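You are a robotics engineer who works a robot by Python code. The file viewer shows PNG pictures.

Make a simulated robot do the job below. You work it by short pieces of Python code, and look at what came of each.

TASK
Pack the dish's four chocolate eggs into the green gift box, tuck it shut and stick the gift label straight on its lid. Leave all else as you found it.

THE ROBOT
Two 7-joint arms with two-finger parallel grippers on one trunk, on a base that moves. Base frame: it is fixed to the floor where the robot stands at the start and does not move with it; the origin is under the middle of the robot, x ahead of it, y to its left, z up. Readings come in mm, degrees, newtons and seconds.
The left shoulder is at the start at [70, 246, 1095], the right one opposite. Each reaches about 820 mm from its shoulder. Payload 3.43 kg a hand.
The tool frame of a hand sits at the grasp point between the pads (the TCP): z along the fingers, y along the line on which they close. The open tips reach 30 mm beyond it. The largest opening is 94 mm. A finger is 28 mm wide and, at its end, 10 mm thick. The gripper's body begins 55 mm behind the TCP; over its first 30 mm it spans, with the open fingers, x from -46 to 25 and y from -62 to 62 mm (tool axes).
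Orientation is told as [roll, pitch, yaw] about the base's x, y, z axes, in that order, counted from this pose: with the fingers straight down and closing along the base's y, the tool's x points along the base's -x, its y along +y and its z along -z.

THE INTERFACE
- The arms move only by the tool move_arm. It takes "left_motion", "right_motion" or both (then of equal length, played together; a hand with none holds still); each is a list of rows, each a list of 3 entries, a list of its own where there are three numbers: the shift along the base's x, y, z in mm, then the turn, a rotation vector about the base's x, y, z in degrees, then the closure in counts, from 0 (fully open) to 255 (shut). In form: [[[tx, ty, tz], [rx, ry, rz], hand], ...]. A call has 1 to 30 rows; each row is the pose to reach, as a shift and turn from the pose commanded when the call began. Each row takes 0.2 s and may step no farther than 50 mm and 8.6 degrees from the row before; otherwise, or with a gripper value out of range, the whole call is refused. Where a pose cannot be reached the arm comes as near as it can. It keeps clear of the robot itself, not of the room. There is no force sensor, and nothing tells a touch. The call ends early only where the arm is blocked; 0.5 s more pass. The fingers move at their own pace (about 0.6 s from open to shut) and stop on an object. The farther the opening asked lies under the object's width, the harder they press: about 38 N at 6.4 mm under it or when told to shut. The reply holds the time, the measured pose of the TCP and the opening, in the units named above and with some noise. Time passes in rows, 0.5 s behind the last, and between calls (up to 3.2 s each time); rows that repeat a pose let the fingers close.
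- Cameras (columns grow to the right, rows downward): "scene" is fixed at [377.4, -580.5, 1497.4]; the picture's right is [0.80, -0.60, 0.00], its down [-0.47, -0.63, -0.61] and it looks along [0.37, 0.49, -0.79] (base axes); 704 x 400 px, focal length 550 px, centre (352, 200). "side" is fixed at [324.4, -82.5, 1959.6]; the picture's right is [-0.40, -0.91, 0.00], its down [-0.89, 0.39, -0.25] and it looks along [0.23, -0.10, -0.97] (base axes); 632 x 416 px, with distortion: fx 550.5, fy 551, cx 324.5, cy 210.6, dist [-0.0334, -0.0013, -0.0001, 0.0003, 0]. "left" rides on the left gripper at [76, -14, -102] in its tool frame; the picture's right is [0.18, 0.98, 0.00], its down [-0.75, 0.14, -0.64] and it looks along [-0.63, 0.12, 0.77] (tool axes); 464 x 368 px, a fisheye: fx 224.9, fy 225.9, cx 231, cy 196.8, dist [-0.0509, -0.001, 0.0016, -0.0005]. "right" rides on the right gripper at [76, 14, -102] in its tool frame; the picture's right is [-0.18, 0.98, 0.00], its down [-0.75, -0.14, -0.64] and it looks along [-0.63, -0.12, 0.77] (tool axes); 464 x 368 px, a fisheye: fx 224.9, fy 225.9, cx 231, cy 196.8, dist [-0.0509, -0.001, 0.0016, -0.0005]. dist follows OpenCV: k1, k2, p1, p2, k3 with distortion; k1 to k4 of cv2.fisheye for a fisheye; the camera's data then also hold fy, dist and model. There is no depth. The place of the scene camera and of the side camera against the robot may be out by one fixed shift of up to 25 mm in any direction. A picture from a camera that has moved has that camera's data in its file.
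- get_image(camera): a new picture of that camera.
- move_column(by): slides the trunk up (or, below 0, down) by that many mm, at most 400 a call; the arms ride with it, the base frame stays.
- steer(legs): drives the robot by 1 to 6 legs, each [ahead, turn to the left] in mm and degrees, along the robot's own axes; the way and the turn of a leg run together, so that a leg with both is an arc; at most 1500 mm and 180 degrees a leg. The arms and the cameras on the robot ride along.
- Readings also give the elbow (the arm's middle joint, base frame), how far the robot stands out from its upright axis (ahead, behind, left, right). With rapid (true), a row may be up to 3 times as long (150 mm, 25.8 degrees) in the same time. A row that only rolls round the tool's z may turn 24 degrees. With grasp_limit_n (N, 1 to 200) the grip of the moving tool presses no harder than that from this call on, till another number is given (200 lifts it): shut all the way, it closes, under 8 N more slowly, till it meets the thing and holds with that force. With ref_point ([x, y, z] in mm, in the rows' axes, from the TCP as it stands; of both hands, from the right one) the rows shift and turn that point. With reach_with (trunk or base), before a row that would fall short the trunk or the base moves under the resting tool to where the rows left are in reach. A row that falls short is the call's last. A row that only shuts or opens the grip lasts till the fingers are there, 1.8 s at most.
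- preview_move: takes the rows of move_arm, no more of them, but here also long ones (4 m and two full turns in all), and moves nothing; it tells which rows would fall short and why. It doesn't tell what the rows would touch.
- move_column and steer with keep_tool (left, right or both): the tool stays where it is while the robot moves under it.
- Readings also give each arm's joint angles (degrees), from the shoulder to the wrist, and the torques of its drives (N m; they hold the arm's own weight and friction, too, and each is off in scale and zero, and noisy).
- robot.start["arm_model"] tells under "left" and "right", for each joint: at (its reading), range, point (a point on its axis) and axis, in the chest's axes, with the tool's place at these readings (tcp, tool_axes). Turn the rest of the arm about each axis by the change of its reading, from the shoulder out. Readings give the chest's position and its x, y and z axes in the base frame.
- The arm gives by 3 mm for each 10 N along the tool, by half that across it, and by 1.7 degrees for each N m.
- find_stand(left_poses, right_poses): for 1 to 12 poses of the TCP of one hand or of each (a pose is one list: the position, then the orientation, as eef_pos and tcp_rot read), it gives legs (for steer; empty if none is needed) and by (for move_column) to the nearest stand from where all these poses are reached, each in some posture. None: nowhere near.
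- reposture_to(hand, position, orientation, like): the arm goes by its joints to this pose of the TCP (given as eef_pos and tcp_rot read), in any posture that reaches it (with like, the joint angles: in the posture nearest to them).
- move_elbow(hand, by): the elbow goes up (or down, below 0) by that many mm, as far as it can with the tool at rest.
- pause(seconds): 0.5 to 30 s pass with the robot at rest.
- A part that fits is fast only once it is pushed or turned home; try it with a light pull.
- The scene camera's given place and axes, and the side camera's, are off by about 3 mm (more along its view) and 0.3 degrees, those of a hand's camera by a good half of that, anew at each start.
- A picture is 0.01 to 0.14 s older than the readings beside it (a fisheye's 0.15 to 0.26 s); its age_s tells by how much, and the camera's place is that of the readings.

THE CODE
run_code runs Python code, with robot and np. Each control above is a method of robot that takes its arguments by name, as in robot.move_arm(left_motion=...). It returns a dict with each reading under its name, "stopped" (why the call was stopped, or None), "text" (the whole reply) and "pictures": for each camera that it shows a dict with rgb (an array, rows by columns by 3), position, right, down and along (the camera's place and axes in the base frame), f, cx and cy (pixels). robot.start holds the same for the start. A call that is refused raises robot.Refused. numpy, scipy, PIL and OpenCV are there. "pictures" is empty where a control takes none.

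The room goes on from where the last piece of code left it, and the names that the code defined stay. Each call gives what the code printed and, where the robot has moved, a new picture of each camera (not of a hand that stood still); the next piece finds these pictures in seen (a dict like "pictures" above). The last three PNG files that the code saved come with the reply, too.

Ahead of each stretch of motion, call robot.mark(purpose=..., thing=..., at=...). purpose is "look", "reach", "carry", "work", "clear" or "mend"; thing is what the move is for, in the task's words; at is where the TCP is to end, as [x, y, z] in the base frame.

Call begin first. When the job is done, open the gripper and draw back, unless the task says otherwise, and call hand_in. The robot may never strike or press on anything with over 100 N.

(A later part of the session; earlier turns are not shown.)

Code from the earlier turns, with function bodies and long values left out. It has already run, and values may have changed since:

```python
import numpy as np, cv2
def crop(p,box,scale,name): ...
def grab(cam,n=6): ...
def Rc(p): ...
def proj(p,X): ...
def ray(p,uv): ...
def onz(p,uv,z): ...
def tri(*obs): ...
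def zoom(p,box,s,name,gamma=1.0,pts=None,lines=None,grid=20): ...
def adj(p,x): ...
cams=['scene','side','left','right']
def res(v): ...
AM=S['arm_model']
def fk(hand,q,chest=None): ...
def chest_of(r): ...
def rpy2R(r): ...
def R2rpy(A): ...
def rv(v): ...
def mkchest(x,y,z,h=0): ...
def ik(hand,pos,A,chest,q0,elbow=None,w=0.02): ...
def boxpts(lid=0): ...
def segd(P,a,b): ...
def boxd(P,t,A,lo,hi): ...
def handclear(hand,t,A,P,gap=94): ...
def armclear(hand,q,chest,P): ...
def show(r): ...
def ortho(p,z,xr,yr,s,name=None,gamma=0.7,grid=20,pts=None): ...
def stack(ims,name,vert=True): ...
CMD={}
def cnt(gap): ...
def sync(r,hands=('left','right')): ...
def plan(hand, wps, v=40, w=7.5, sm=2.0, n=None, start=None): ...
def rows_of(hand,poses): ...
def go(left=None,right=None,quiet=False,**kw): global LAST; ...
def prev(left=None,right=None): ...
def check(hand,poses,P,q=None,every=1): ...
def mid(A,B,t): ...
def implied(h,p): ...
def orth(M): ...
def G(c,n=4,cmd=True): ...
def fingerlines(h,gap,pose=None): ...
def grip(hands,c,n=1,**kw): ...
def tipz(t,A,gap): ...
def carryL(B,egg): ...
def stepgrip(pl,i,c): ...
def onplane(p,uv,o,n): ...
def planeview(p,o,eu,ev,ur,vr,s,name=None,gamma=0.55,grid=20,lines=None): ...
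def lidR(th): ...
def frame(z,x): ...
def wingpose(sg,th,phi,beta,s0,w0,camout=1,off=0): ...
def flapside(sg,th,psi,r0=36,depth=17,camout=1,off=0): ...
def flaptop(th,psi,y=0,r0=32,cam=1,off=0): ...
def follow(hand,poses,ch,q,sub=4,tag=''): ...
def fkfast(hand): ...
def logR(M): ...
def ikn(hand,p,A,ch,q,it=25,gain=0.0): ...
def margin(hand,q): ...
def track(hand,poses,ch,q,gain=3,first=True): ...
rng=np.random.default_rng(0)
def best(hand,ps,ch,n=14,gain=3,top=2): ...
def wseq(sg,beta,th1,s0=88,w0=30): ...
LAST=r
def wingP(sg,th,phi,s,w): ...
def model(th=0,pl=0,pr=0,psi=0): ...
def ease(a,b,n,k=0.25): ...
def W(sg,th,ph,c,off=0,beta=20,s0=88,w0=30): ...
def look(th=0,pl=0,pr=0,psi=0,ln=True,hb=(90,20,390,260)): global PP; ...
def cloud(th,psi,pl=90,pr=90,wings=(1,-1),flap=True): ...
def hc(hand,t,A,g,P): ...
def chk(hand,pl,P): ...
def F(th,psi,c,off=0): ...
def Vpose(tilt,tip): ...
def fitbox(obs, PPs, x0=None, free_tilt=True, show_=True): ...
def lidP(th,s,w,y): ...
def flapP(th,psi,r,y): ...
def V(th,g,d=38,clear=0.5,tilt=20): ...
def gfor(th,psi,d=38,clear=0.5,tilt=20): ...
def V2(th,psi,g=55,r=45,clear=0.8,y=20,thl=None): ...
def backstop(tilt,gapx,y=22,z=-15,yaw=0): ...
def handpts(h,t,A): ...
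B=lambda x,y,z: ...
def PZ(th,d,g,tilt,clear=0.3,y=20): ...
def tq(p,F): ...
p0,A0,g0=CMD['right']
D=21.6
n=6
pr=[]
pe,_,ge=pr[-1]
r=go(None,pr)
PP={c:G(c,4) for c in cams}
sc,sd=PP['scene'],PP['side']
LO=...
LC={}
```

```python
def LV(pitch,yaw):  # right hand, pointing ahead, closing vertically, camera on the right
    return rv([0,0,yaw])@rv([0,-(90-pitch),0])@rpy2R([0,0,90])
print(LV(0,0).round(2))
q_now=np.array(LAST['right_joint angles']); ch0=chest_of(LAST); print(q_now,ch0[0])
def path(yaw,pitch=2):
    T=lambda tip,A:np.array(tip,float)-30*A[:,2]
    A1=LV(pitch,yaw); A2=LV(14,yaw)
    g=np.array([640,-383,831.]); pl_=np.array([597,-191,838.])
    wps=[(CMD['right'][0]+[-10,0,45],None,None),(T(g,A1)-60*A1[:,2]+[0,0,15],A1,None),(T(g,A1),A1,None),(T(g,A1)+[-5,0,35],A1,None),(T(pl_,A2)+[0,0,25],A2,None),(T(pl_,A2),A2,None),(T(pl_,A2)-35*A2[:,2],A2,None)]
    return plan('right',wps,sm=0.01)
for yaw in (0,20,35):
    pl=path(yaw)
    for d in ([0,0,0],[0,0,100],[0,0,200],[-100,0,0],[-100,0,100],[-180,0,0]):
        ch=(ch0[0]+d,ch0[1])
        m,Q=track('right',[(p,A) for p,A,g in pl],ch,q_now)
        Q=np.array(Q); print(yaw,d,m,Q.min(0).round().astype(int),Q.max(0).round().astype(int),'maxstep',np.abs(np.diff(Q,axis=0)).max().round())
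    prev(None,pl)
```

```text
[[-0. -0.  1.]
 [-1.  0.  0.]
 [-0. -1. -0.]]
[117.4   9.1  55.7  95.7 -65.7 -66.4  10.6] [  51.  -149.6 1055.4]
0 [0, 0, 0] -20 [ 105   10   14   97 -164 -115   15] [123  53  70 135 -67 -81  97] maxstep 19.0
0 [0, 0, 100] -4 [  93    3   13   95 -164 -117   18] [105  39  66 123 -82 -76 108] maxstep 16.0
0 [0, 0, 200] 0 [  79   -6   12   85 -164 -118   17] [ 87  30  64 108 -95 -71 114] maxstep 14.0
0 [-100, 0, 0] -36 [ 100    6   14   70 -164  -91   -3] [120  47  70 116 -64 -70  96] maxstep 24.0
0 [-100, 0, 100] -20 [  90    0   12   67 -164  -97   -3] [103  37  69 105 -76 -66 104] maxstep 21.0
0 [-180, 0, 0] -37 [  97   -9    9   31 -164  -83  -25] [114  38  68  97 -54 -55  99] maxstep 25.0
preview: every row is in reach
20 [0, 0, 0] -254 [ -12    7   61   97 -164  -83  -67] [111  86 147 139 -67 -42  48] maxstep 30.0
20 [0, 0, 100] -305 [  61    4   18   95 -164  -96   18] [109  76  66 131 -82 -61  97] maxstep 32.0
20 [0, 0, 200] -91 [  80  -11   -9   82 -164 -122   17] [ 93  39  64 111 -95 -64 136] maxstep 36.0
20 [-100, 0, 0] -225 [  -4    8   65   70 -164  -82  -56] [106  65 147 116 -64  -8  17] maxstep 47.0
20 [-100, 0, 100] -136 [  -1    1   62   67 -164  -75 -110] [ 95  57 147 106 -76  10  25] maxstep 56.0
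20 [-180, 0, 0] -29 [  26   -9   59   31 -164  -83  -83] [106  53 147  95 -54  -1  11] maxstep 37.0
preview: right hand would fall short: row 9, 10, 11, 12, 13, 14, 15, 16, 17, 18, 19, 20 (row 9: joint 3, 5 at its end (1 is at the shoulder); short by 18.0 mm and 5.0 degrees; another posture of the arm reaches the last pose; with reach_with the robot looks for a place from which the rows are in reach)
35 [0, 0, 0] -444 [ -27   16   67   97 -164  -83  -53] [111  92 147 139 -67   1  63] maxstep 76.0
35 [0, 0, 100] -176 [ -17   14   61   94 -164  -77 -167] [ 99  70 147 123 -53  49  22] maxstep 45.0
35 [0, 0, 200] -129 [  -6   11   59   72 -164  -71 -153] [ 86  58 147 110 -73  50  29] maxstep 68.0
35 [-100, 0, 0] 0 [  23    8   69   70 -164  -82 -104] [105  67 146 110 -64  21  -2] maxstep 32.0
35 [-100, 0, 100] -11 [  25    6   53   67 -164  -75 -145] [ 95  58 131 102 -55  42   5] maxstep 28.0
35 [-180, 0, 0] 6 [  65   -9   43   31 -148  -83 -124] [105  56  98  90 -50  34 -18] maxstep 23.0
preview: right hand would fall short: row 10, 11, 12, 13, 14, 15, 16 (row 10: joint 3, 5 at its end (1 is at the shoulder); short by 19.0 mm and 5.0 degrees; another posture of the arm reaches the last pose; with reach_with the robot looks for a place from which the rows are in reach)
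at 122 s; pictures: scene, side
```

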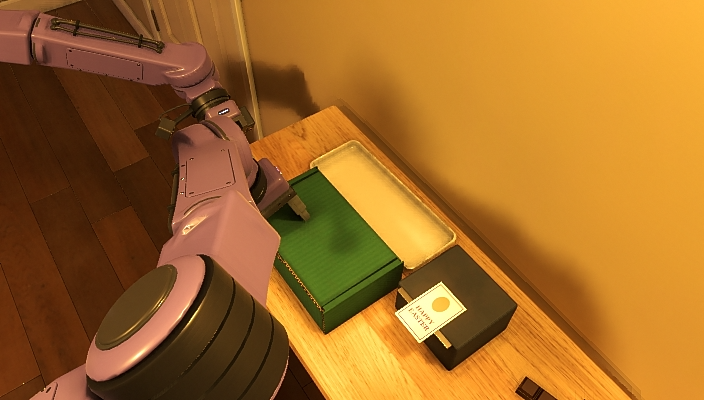

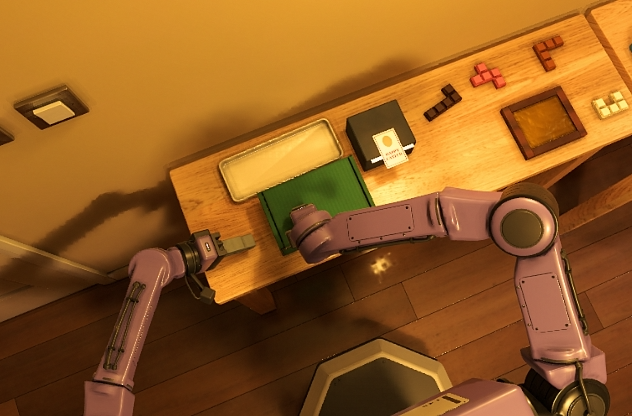

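```python
for yaw,pitch in ((0,2),(3,0),(6,0),(0,-4),(10,2),(-6,2),(-12,2)):
    pl=path(yaw,pitch); print(yaw,pitch,len(pl),end=' '); prev(None,pl)
    for gain in (10,):
        m,Q=track('right',[(p,A) for p,A,g in pl],ch0,q_now,gain=gain); Q=np.array(Q); print('   ',m,Q.min(0).round().astype(int),Q.max(0).round().astype(int))
# self-motion at the grasp pose
A=LV(2,0); t=np.array([640,-383,831.])-30*A[:,2]
lo,hi=np.array(AM['right']['range'],float).T
sols=[]
for i in range(150):
    s_=rng.uniform(lo+10,hi-10); q,e=ikn('right',t,A,ch0,s_,it=40)
    if e<1: sols.append(np.r_[q,margin('right',q),fk('right',q,ch0)[0][3]])
sols=np.array(sols); sols=sols[np.lexsort((sols[:,2],np.sign(sols[:,5])))]
print(sols.round().astype(int))
```

```text
0 2 20 preview: every row is in reach
    -40 [  95   18   17   97 -164 -119   18] [119  57  76 135 -70 -88  94]
3 0 20 preview: every row is in reach
    -56 [  95   18   11   97 -164 -114   18] [122  58  76 135 -70 -87 102]
6 0 20 preview: every row is in reach
    -104 [  94   17    6   97 -164 -109   18] [124  62  76 136 -70 -81 109]
0 -4 20 preview: every row is in reach
    -20 [  96   18   18   97 -164 -118   18] [116  53  76 134 -70 -88  99]
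10 2 20 preview: every row is in reach
    -199 [  84   18   33   97 -164 -102   18] [115  77  76 138 -70 -70  70]
-6 2 20 preview: every row is in reach
    -7 [  93   17   31   97 -164 -128   18] [109  52  76 134 -70 -89  80]
-12 2 20 preview: every row is in reach
    5 [  93   11   41   97 -159 -136   18] [106  46  76 131 -70 -90  86]
[[ 119  -19   -6  119 -135 -103  136    4  375 -307 1162]
 [ 120   -5    0  119 -143 -105  126   18  385 -371 1172]
 [ 119   -1    2  119 -145 -106  122   19  386 -390 1173]
 [ 118   17   11  119 -157 -104  106    7  380 -475 1159]
 [ 116   23   14  119 -161 -103  100    3  374 -502 1149]
 [ 116   24   15  119 -162 -102   98    2  372 -508 1146]
 [ 115   27   17  119 -164 -101   95    0  368 -522 1140]
 [ 115   27   17  119 -164 -101   95    0  368 -522 1140]
 [ 115   27   17  119 -164 -101   95    0  368 -523 1139]
 [  66   62   77  119  164  -76   47    0  261 -640  985]
 [  56   63   88  119  161  -73   42    3  248 -641  967]
 [  46   63   99  119  159  -70   37    5  235 -641  948]
 [  45   63  101  119  159  -70   37    5  233 -641  946]
 [  40   62  106  119  158  -68   34    6  227 -639  938]
 [  30   60  116  119  156  -65   29    8  213 -635  919]
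 [  30   60  116  119  156  -65   29    8  213 -635  918]
 [  18   56  130  119  153  -59   21   11  193 -624  891]
 [  15   54  134  119  152  -57   18   12  185 -619  881]
 [   6   48  144  119  150  -51   10    3  165 -601  854]
 [   6   48  145  119  149  -51    9    2  164 -600  853]
 [   6   48  145  119  149  -51    9    2  163 -599  851]
 [   6   48  145  119  149  -51    9    2  163 -599  851]
 [   6   48  145  119  149  -51    9    2  163 -599  851]
 [ 118  -23   -8  119  -17  102 -104    0  370 -289 1157]
 [ 118  -23   -8  119  -17  102 -104    0  370 -289 1157]
 [ 118  -23   -8  119  -17  102 -104    0  370 -289 1157]
 [ 118  -23   -8  119  -17  102 -104    0  370 -289 1157]
 [ 118  -23   -8  119  -17  102 -104    0  370 -289 1157]
 [ 118  -23   -8  119  -17  102 -104    0  370 -289 1157]
 [ 118  -23   -8  119  -17  102 -104    0  370 -289 1157]
 [ 118  -23   -8  119  -17  102 -104    0  370 -289 1157]
 [ 118  -23   -8  119  -17  102 -104    0  370 -289 1157]
 [ 118  -23   -8  119  -17  102 -104    0  370 -289 1157]
 [ 118   13    9  119  -40  105 -137   25  382 -460 1163]
 [ 118   16   10  119  -42  104 -139   25  380 -474 1159]
 [ 115   26   16  119  -46  102 -147   25  370 -516 1143]
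 [ 115   27   17  119  -47  101 -148   24  367 -523 1139]
 [ 111   36   23  119  -51   98 -154   18  352 -559 1116]
 [ 107   43   29  119  -53   94 -159   13  338 -584 1095]
 [ 104   46   33  119  -54   93 -161   11  330 -595 1083]
 [  21   57  127  119  -59   61  171    1  198 -628  898]
 [   5   47  146  119  -57   50  162    1  162 -597  849]
 [   4   46  147  119  -57   49  161    0  159 -594  846]]
at 122 s; pictures: scene, side
```

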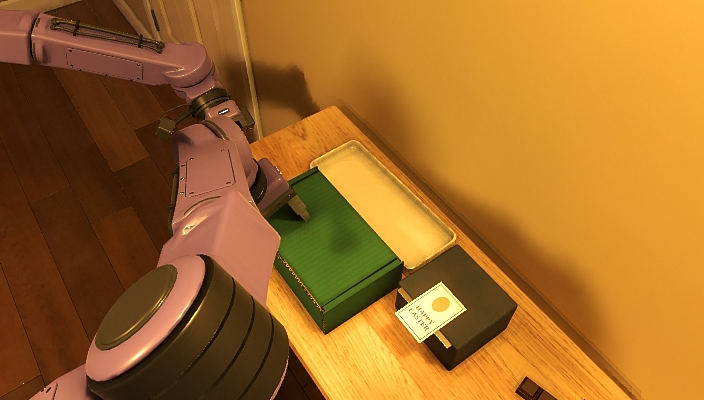

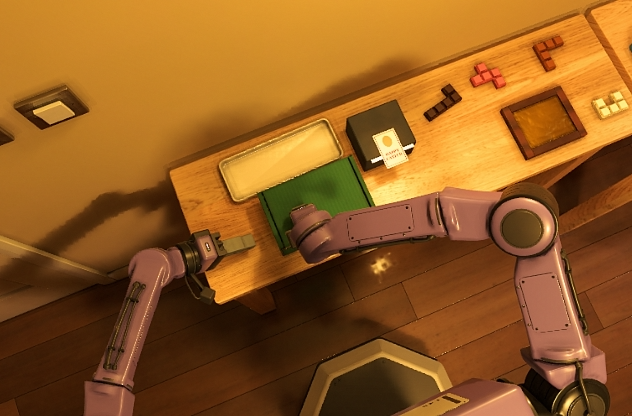

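```python
BO=np.array([685.0,-192.1,825.7])
def boxcloud():
    P=[B(x,y,0.8) for x in np.linspace(-133,1.5,28) for y in np.linspace(-109,109,45)]
    P+=[B(-133,y,z) for y in np.linspace(-109,109,45) for z in np.linspace(-66,0,14)]
    P+=[B(x,s*109,z) for x in np.linspace(-133,1.5,28) for s in (-1,1) for z in np.linspace(-66,0,14)]
    return np.array(P)
LAB=np.array([[x,y,831] for x in np.linspace(622,703,17) for y in np.linspace(-409,-357,11)])
AG=LV(2,-1.1)
p0,A0,g0=CMD['right']
tipG=np.array([640,-382.9,831.0])
pre=tipG-(30+40)*AG[:,2]
pl=[[p0+[0,0,2],A0,cnt(72)]]
pl+=plan('right',[(p0+[-8,-5,42],mid(A0,AG,.1),cnt(72),22),(np.array([548,-330,876.]),mid(A0,AG,.8),cnt(36)),(pre+[-14,0,6],AG,cnt(28),30),(pre,AG,cnt(28),20)],start=pl[0])
print(len(pl)); chk('right',pl,np.r_[boxcloud(),LAB]); prev(None,pl)
print(np.array([p for p,_,_ in pl]).round().astype(int).tolist())
```

```text
15
   fing [3, 4, 5, 12, 13, 8, 7, 7, 9, 11, 20, 40, 35, 28, 25]
   body [67, 72, 85, 97, 98, 93, 88, 83, 79, 74, 67, 48, 27, 16, 14]
   cam [101, 107, 120, 133, 135, 130, 126, 126, 130, 136, 121, 98, 75, 60, 56]
   wr [94, 99, 113, 126, 128, 123, 119, 115, 110, 106, 101, 91, 67, 52, 48]
preview: every row is in reach
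[[573, -146, 846], [571, -147, 852], [569, -149, 866], [565, -158, 880], [562, -177, 885], [560, -203, 883], [557, -229, 882], [555, -255, 880], [553, -281, 879], [550, -306, 877], [550, -331, 871], [552, -355, 858], [558, -373, 844], [566, -381, 836], [570, -382, 833]]
at 122 s; pictures: scene, side
```

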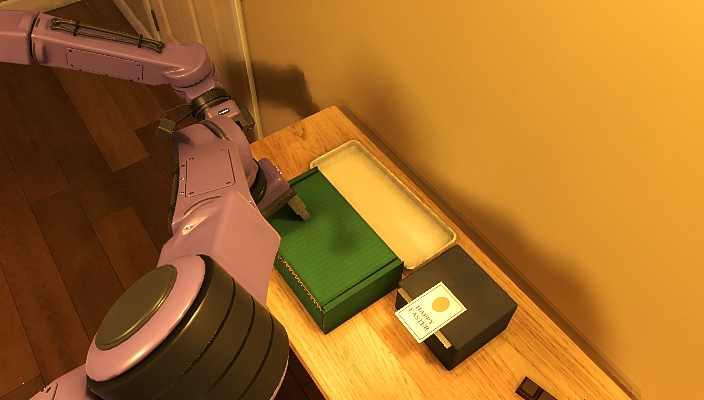

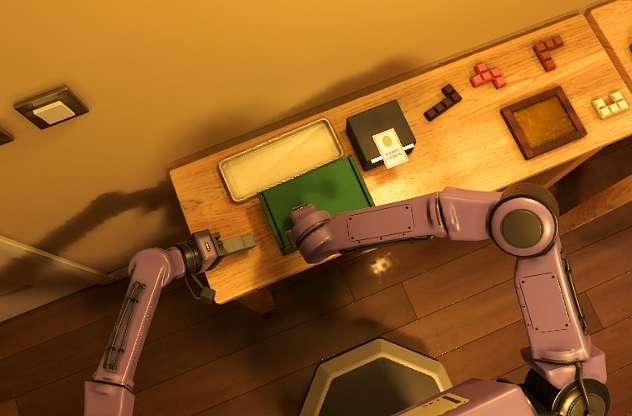

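```python
pl=[[p0+[0,0,2],A0,cnt(72)]]
pl+=plan('right',[(p0+[-10,-5,52],mid(A0,AG,.1),cnt(72),24),(np.array([546,-330,886.]),mid(A0,AG,.8),cnt(36)),(pre+[-14,0,7],AG,cnt(28),30),(pre,AG,cnt(28),20)],start=pl[0])
chk('right',pl,np.r_[boxcloud(),LAB])
robot.mark(purpose='reach',thing='gift label',at=pre.tolist())
r=go(None,pl)
print(r['right_joint torques'],r['chest position'],r['left_eef_pos'])
PP={c:G(c,4) for c in cams}
labl=[[LC['nL'],LC['nR'],LC['fR'],LC['fL'],LC['nL']],[LC['barL'],LC['barR']]]
stack([zoom(PP['right'],(150,30,320,200),5,None,0.6,grid=10),zoom(PP['right'],(150,30,320,200),5,None,0.6,grid=0,lines=labl)],'b1.png',vert=False)
stack([zoom(PP['scene'],(230,140,480,400),3.5,None,0.6,grid=0),zoom(PP['side'],(230,100,440,300),4.5,None,0.6,grid=0)],'b2.png',vert=False)
```

```text
fing [3, 5, 6, 19, 23, 19, 17, 17, 18, 21, 26, 41, 35, 28, 25]
   body [67, 73, 88, 104, 108, 103, 97, 91, 85, 79, 71, 52, 29, 17, 14]
   cam [101, 108, 123, 140, 145, 140, 136, 134, 138, 143, 128, 103, 77, 60, 56]
   wr [94, 100, 116, 133, 138, 134, 129, 124, 119, 114, 107, 95, 69, 53, 48]
right t 125.7 pos [569.7, -381.3, 832.2] err [-0.4, 0.3, -1.2] [0.1, 0.3, 0.2] gap 27.9 q [116, 26, 14, 126, -158, -111, 100] elbow [371, -518, 1143]
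[17.17, -0.86, 4.04, 0.56, -0.48, -0.47, -0.01] [51.6, -149.3, 1057.1] [602.8, -7.1, 809.8]
at 126 s; pictures: scene, right, side, b1.png, b2.png
```

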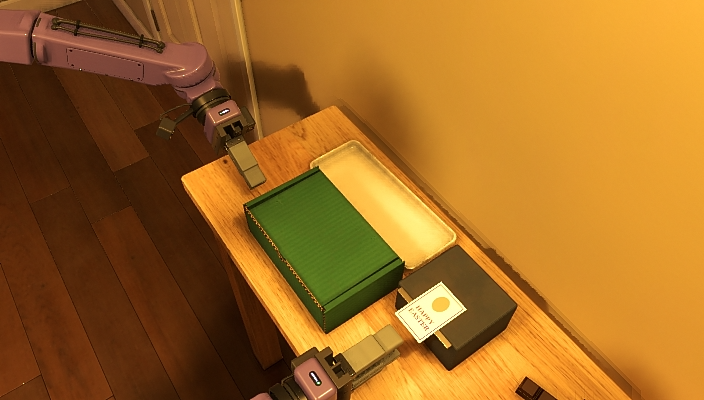

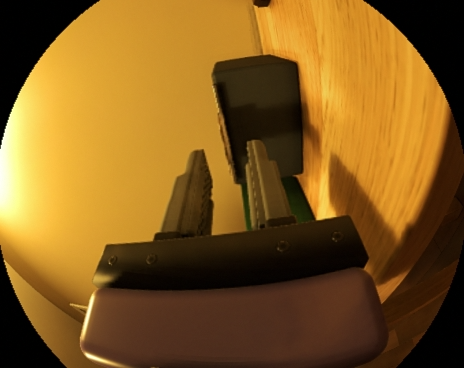

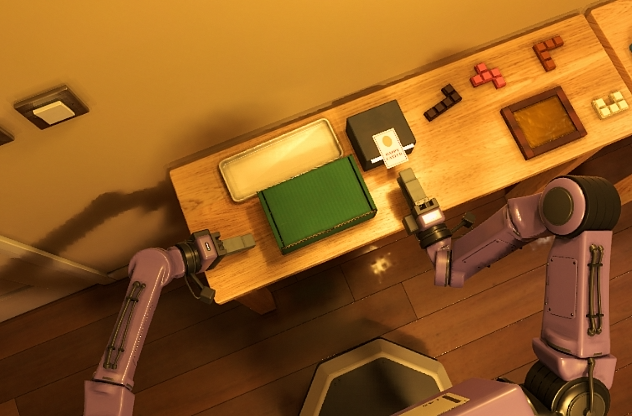

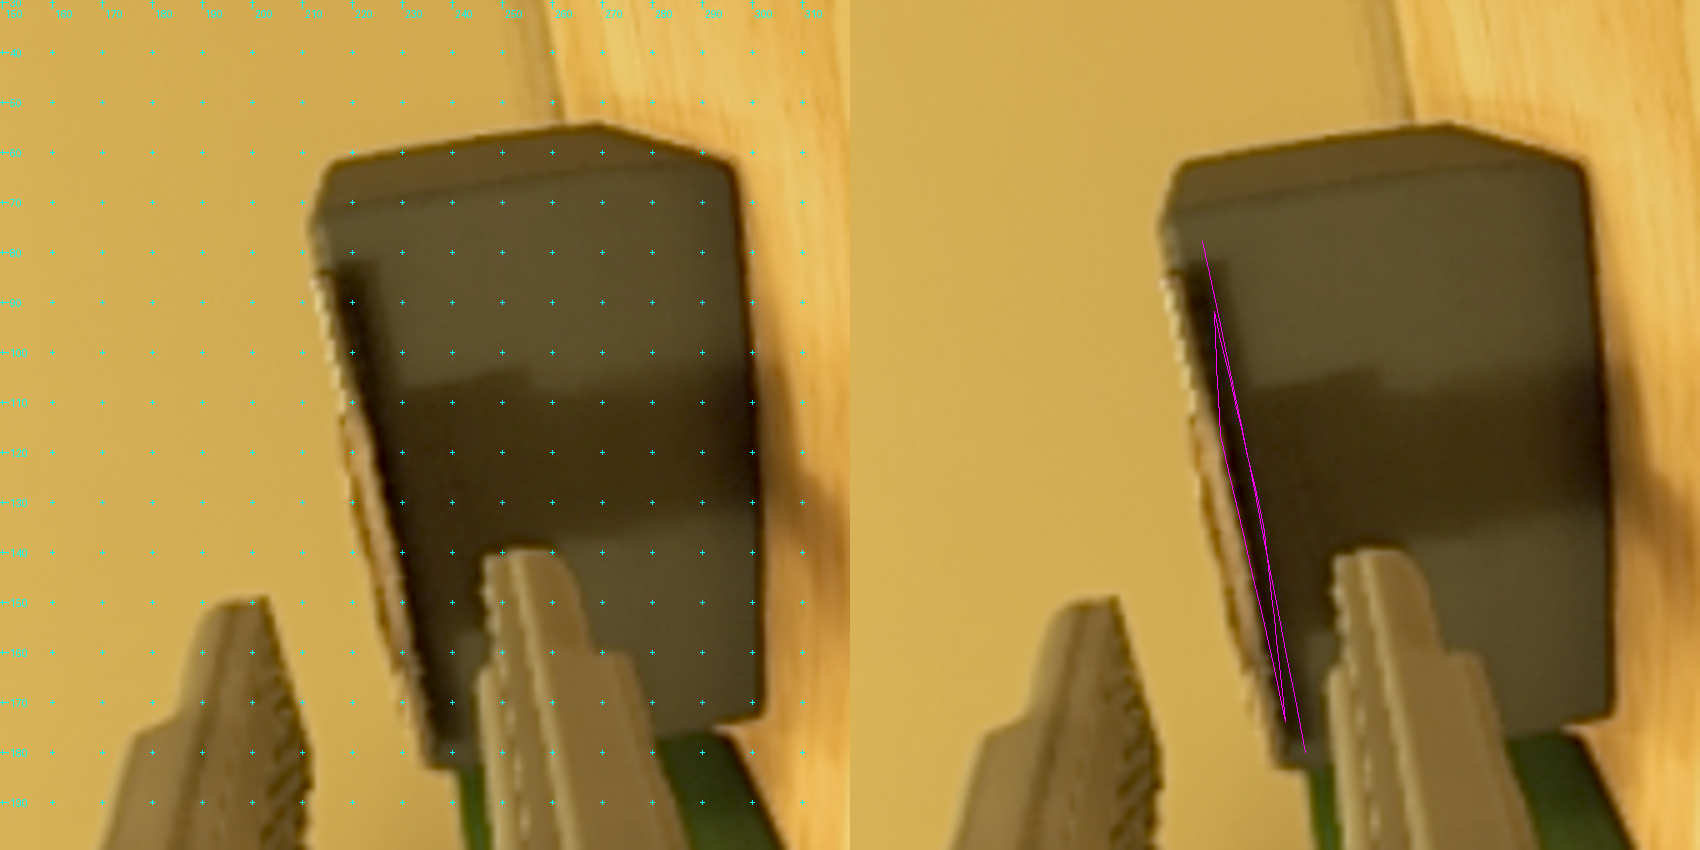

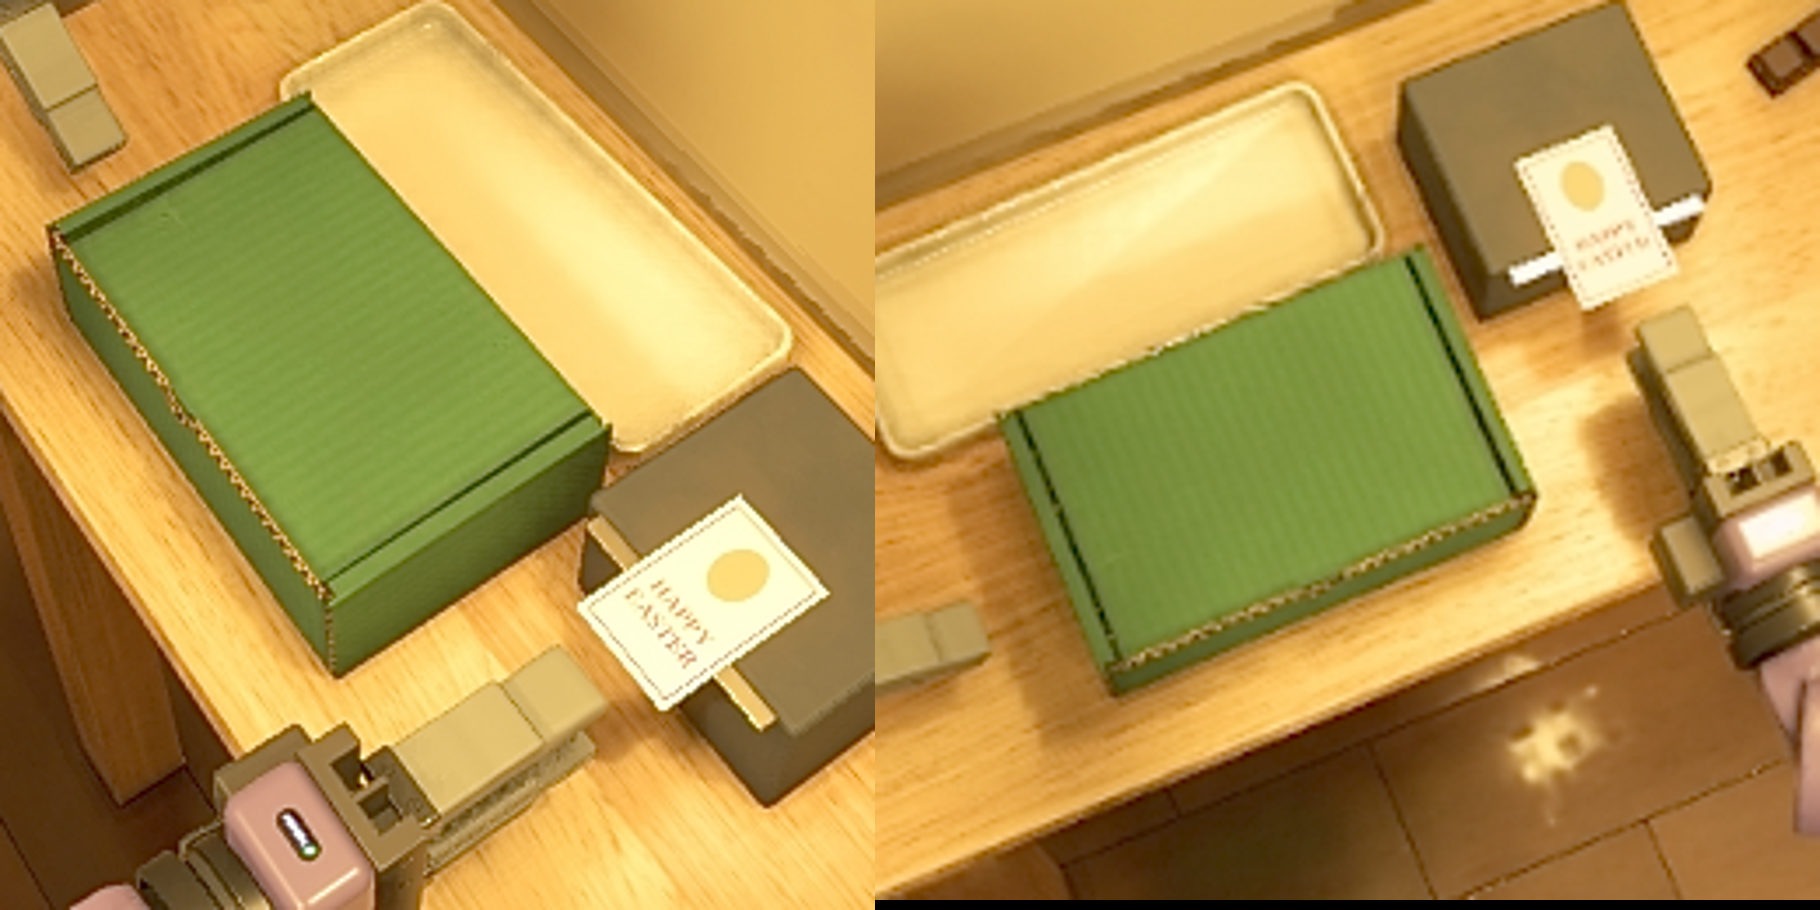

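```python
pR=G('right',8); t,A,_=CMD['right']
T=lambda v:t+A@np.array(v,float)
fl=[[T([14,s*13.95,3]),T([14,s*13.95,30]),T([-14,s*13.95,30]),T([-14,s*13.95,3])] for s in (-1,1)]
def lab(z): return [[655,-357.6,z],[622.6,-357.2,z],[621.3,-407.9,z],[655,-408.8,z]]
stack([zoom(pR,(190,95,265,185),10,None,0.7,grid=5),zoom(pR,(190,95,265,185),10,None,0.7,grid=0,lines=fl+[lab(833)])],'b1.png',vert=False)
stack([zoom(PP['scene'],(355,270,475,375),8,None,0.8,grid=0,lines=[[T([14,-23.95,3]),T([14,-23.95,30]),T([-14,-23.95,30]),T([-14,-23.95,3])]]),zoom(PP['side'],(360,120,440,200),10,None,0.8,grid=0,lines=[[T([14,-23.95,3]),T([14,-23.95,30]),T([-14,-23.95,30]),T([-14,-23.95,3])]])],'b2.png',vert=False)
```

```text
at 126 s; pictures: b1.png, b2.png
```

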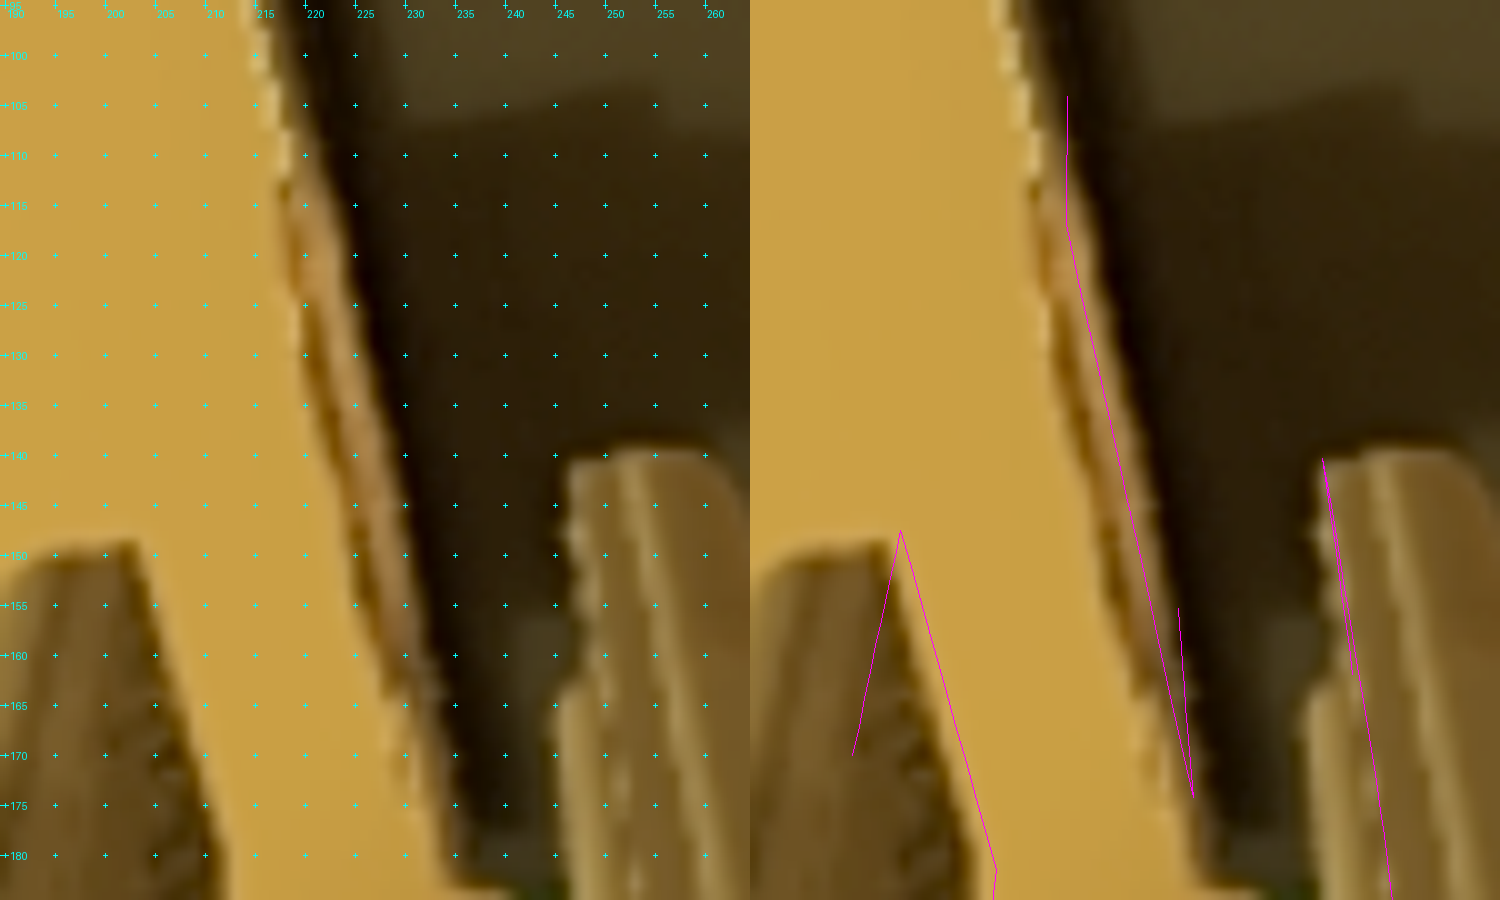

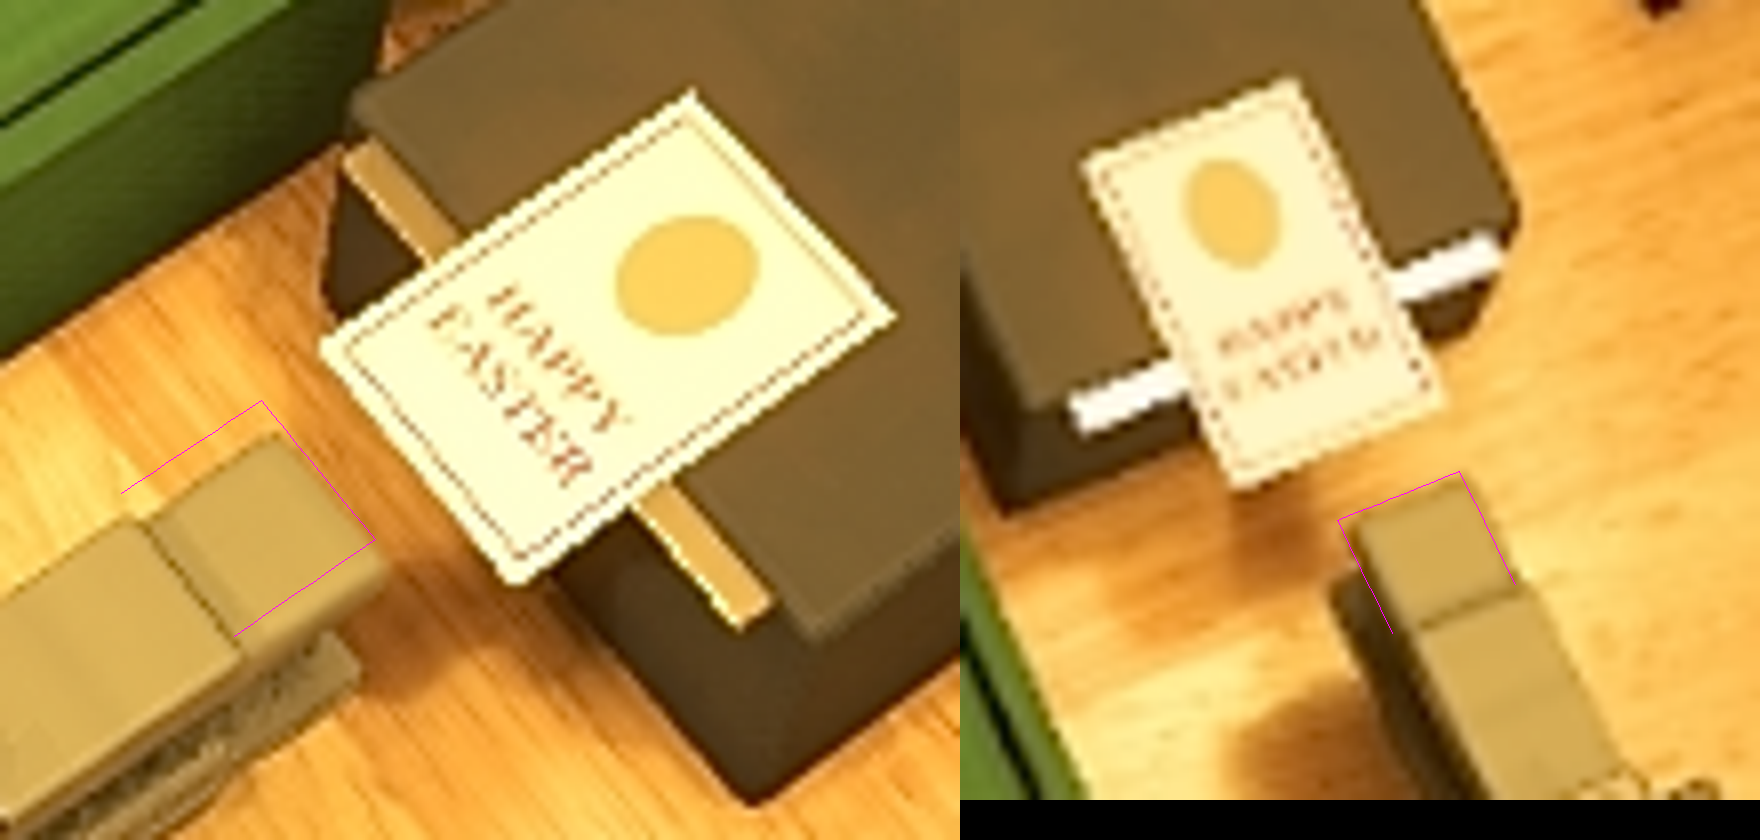

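```python
tipG=np.array([641,-380.6,833.7]); tG=tipG-30*AG[:,2]
pl=plan('right',[(tG-18*AG[:,2],AG,cnt(20),16),(tG,AG,cnt(11),10)],sm=1.5)
print([round(94*(1-g/255),1) for _,_,g in pl])
robot.mark(purpose='reach',thing='gift label',at=tG.tolist())
r=go(None,pl)
PP={c:G(c,4) for c in ['right','scene','side']}
stack([zoom(PP['right'],(180,70,275,195),7,None,0.7,grid=5),zoom(PP['scene'],(365,270,475,375),8,None,0.8,grid=0)],'b1.png',vert=False)
```

```text
[26.2, 21.6, 16.8, 12.6, 11.0]
right t 127.3 pos [611.0, -380.9, 833.6] err [-0.0, -0.9, -1.1] [0.0, 0.1, 0.2] gap 10.6 q [118, 12, 9, 119, -152, -105, 109] elbow [385, -450, 1166]
at 127 s; pictures: scene, right, side, b1.png
```

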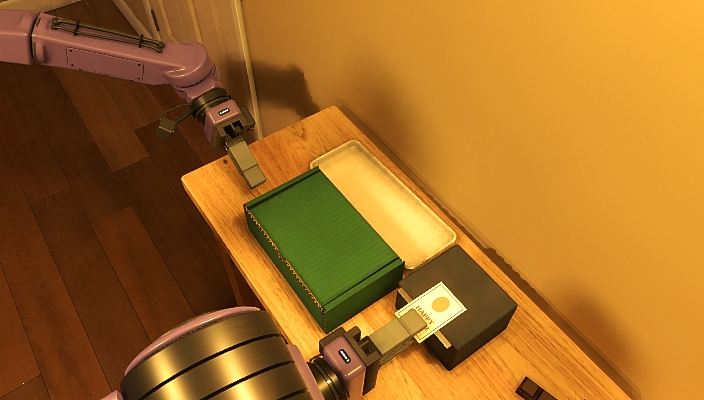

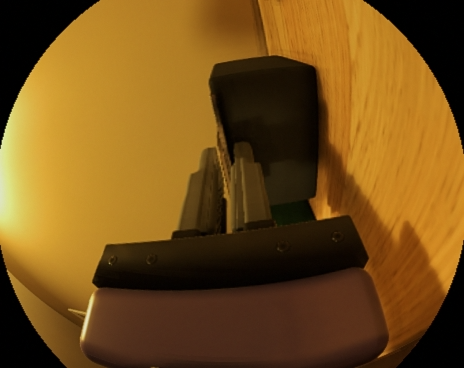

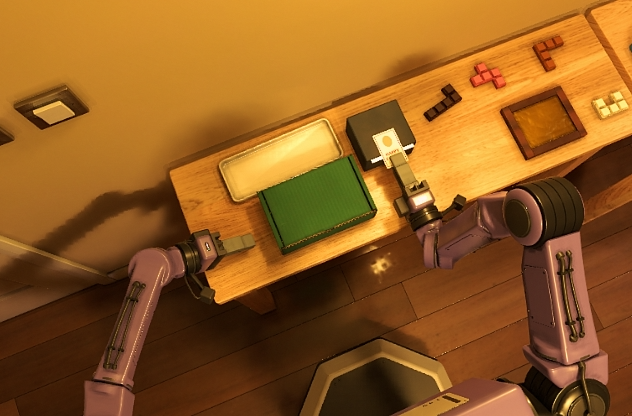

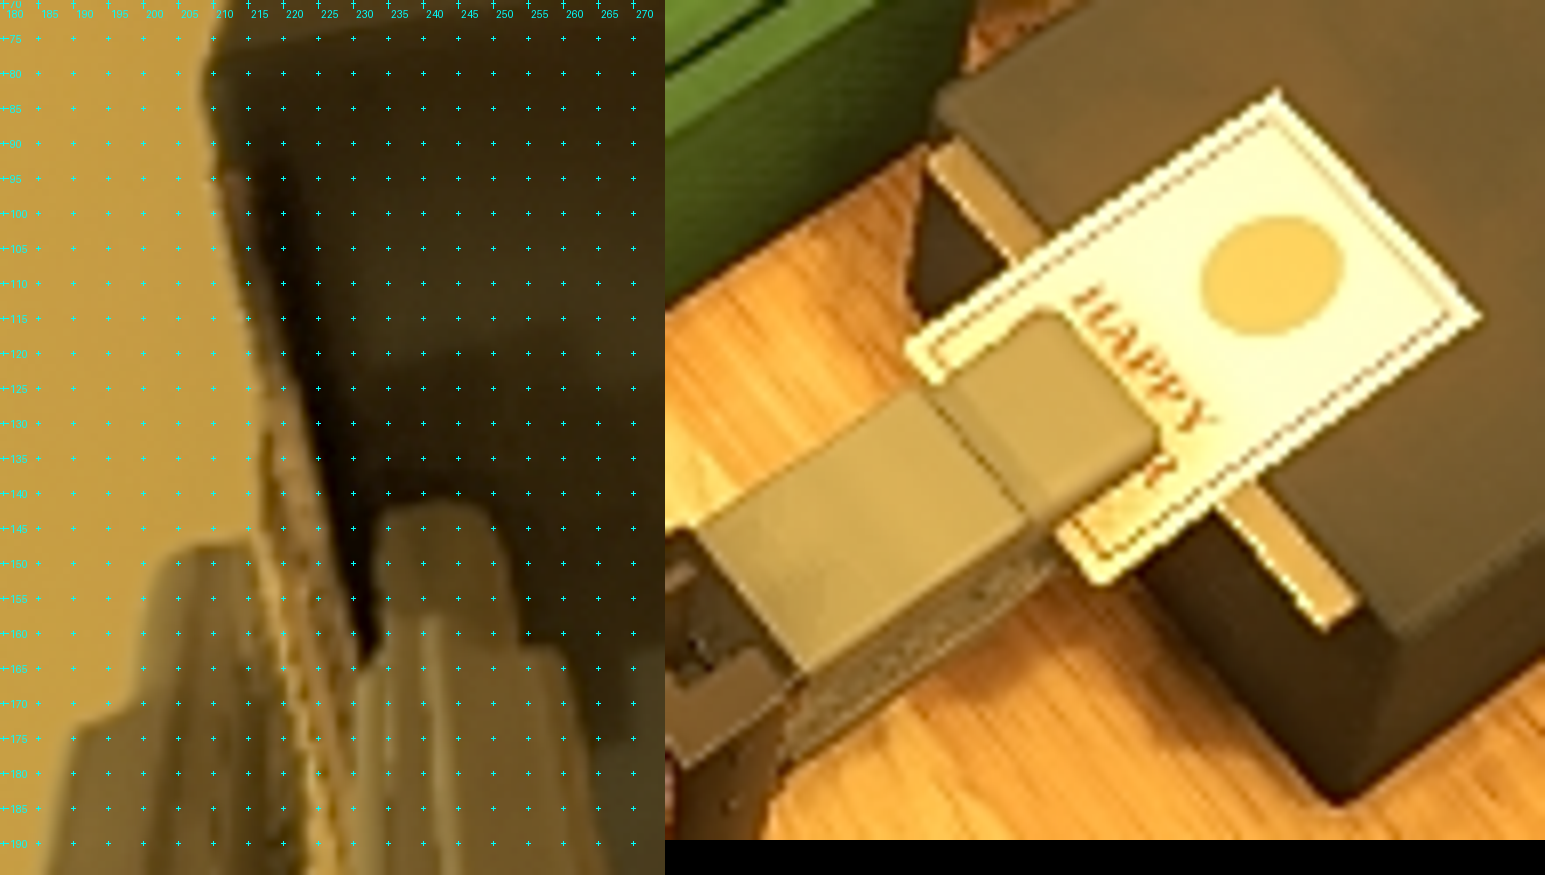

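```python
pR=G('right',8); t,A,_=CMD['right']
fl=[[T([14,s*5.4,3]),T([14,s*5.4,30]),T([-14,s*5.4,30]),T([-14,s*5.4,3])] for s in (-1,1)]
def lab(z): return [[647,-355.4,z],[622.6,-355,z],[621.3,-405.6,z],[647,-406.2,z]]
stack([zoom(pR,(200,100,250,205),9,None,0.7,grid=5),zoom(pR,(200,100,250,205),9,None,0.7,grid=0,lines=fl+[lab(833.9)]),zoom(pR,(200,100,250,205),9,None,0.7,grid=0,lines=[lab(835.5)])],'b1.png',vert=False)
```

```text
at 127 s; pictures: b1.png
```

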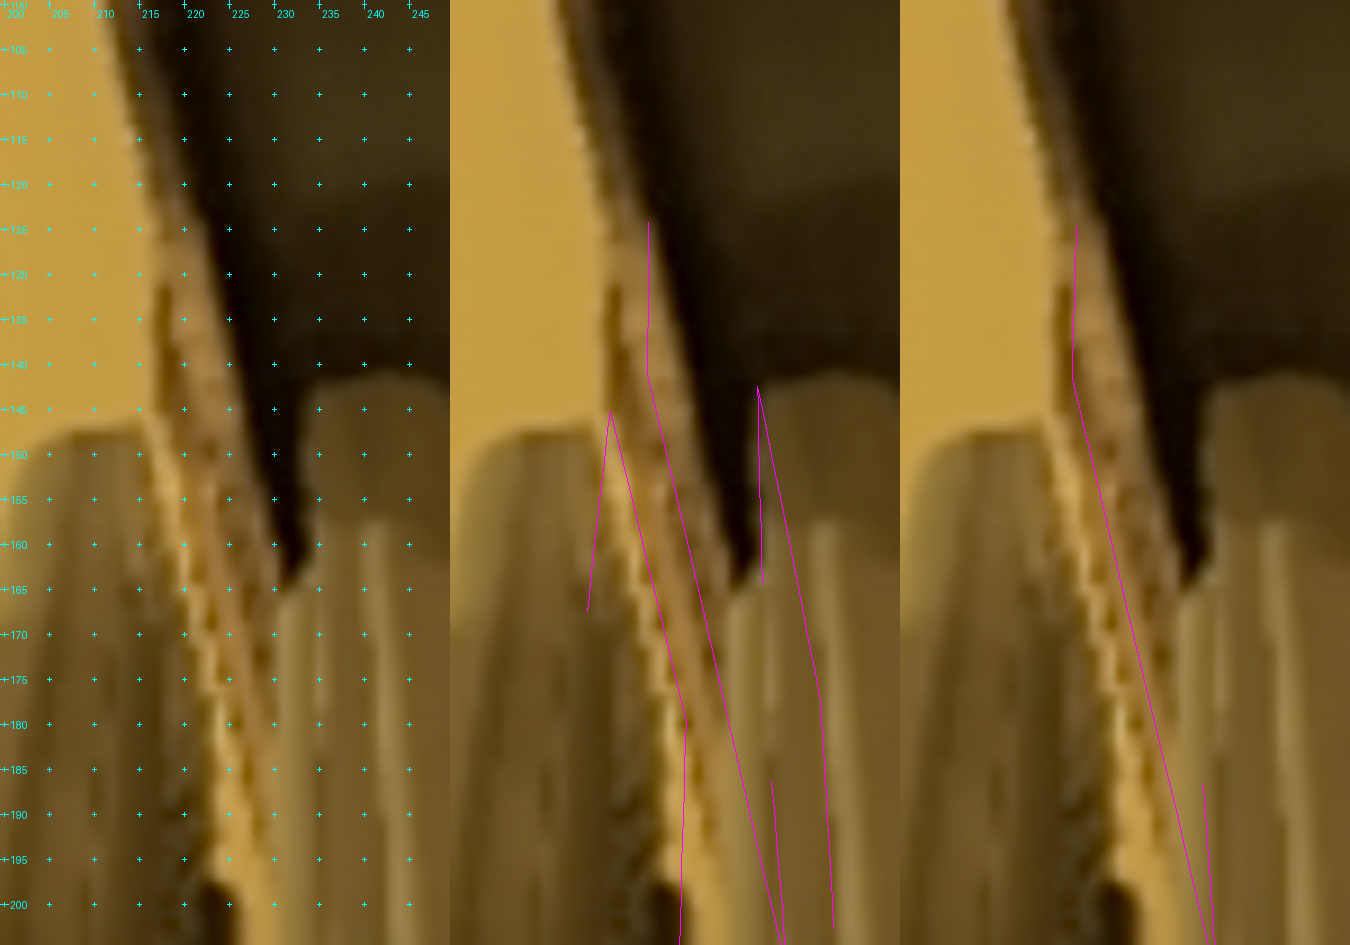

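```python
t,A,_=CMD['right']; t1=t+[0,0,1.6]
robot.mark(purpose='reach',thing='gift label',at=t1.tolist())
r=go(None,[[t1,A,cnt(7)],[t1,A,255.],[t1,A,255.]])
print(r['right_joint torques'])
PP={c:G(c,4) for c in ['right','scene','side']}
stack([zoom(PP['right'],(180,70,275,195),7,None,0.7,grid=5),zoom(PP['scene'],(365,270,475,375),8,None,0.8,grid=0)],'b1.png',vert=False)
```

```text
right t 128.3 pos [611.8, -381.0, 836.5] err [0.8, -1.0, 0.2] [-0.0, -0.2, 0.2] gap 0.6 q [119, 12, 9, 119, -152, -105, 109] elbow [382, -455, 1170]
[15.36, -0.1, 2.53, -0.29, -0.26, -0.14, -0.02]
at 128 s; pictures: scene, right, side, b1.png
```

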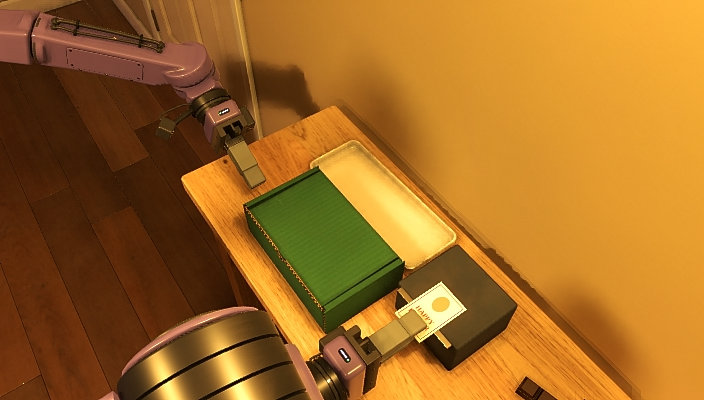

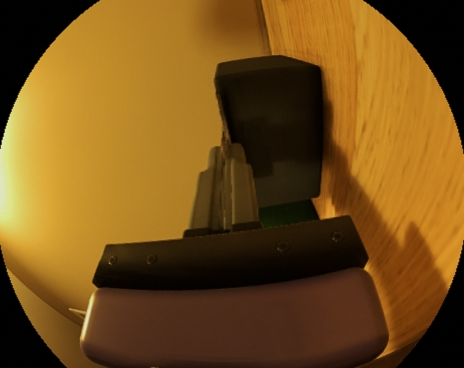

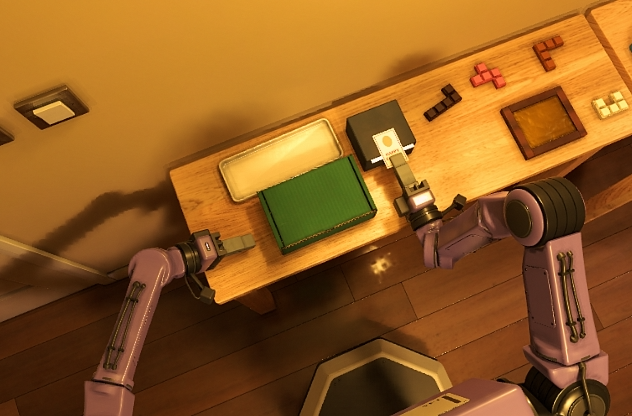

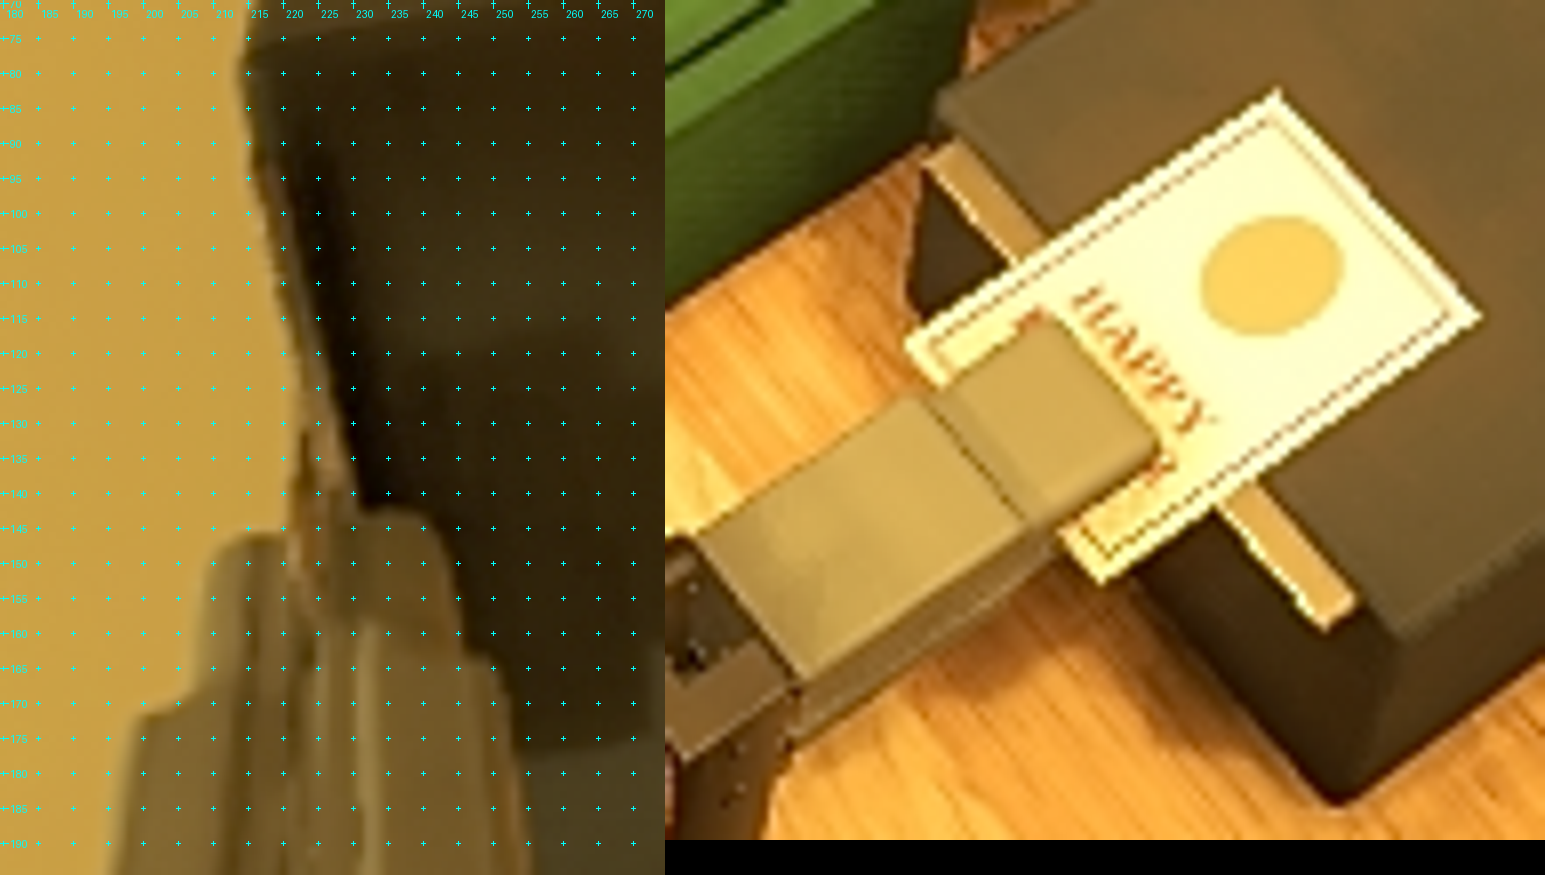

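```python
t,A,_=CMD['right']
pl=[[t+np.array(d,float),A,255.] for d in ([-.5,0,2],[-2,0,5],[-5,0,11],[-10,1,19],[-16,4,27])]
robot.mark(purpose='work',thing='gift label',at=pl[-1][0].tolist())
r=go(None,pl)
print(r['right_joint torques'])
PP={c:G(c,4) for c in ['right','scene','side']}
stack([zoom(PP['right'],(170,50,330,210),5,None,0.7,grid=10),zoom(PP['scene'],(355,235,525,380),6,None,0.8,grid=10)],'b1.png',vert=False)
zoom(PP['side'],(340,95,440,195),10,'b2.png',1.0,grid=10)
```

```text
right t 129.8 pos [595.1, -375.1, 862.2] err [0.1, 0.9, -1.1] [0.0, 0.2, 0.2] gap 0.6 q [124, 13, 10, 125, -151, -105, 108] elbow [369, -456, 1190]
[17.48, 0.01, 2.82, -0.82, -0.33, -0.56, -0.03]
at 130 s; pictures: scene, right, side, b1.png, b2.png
```

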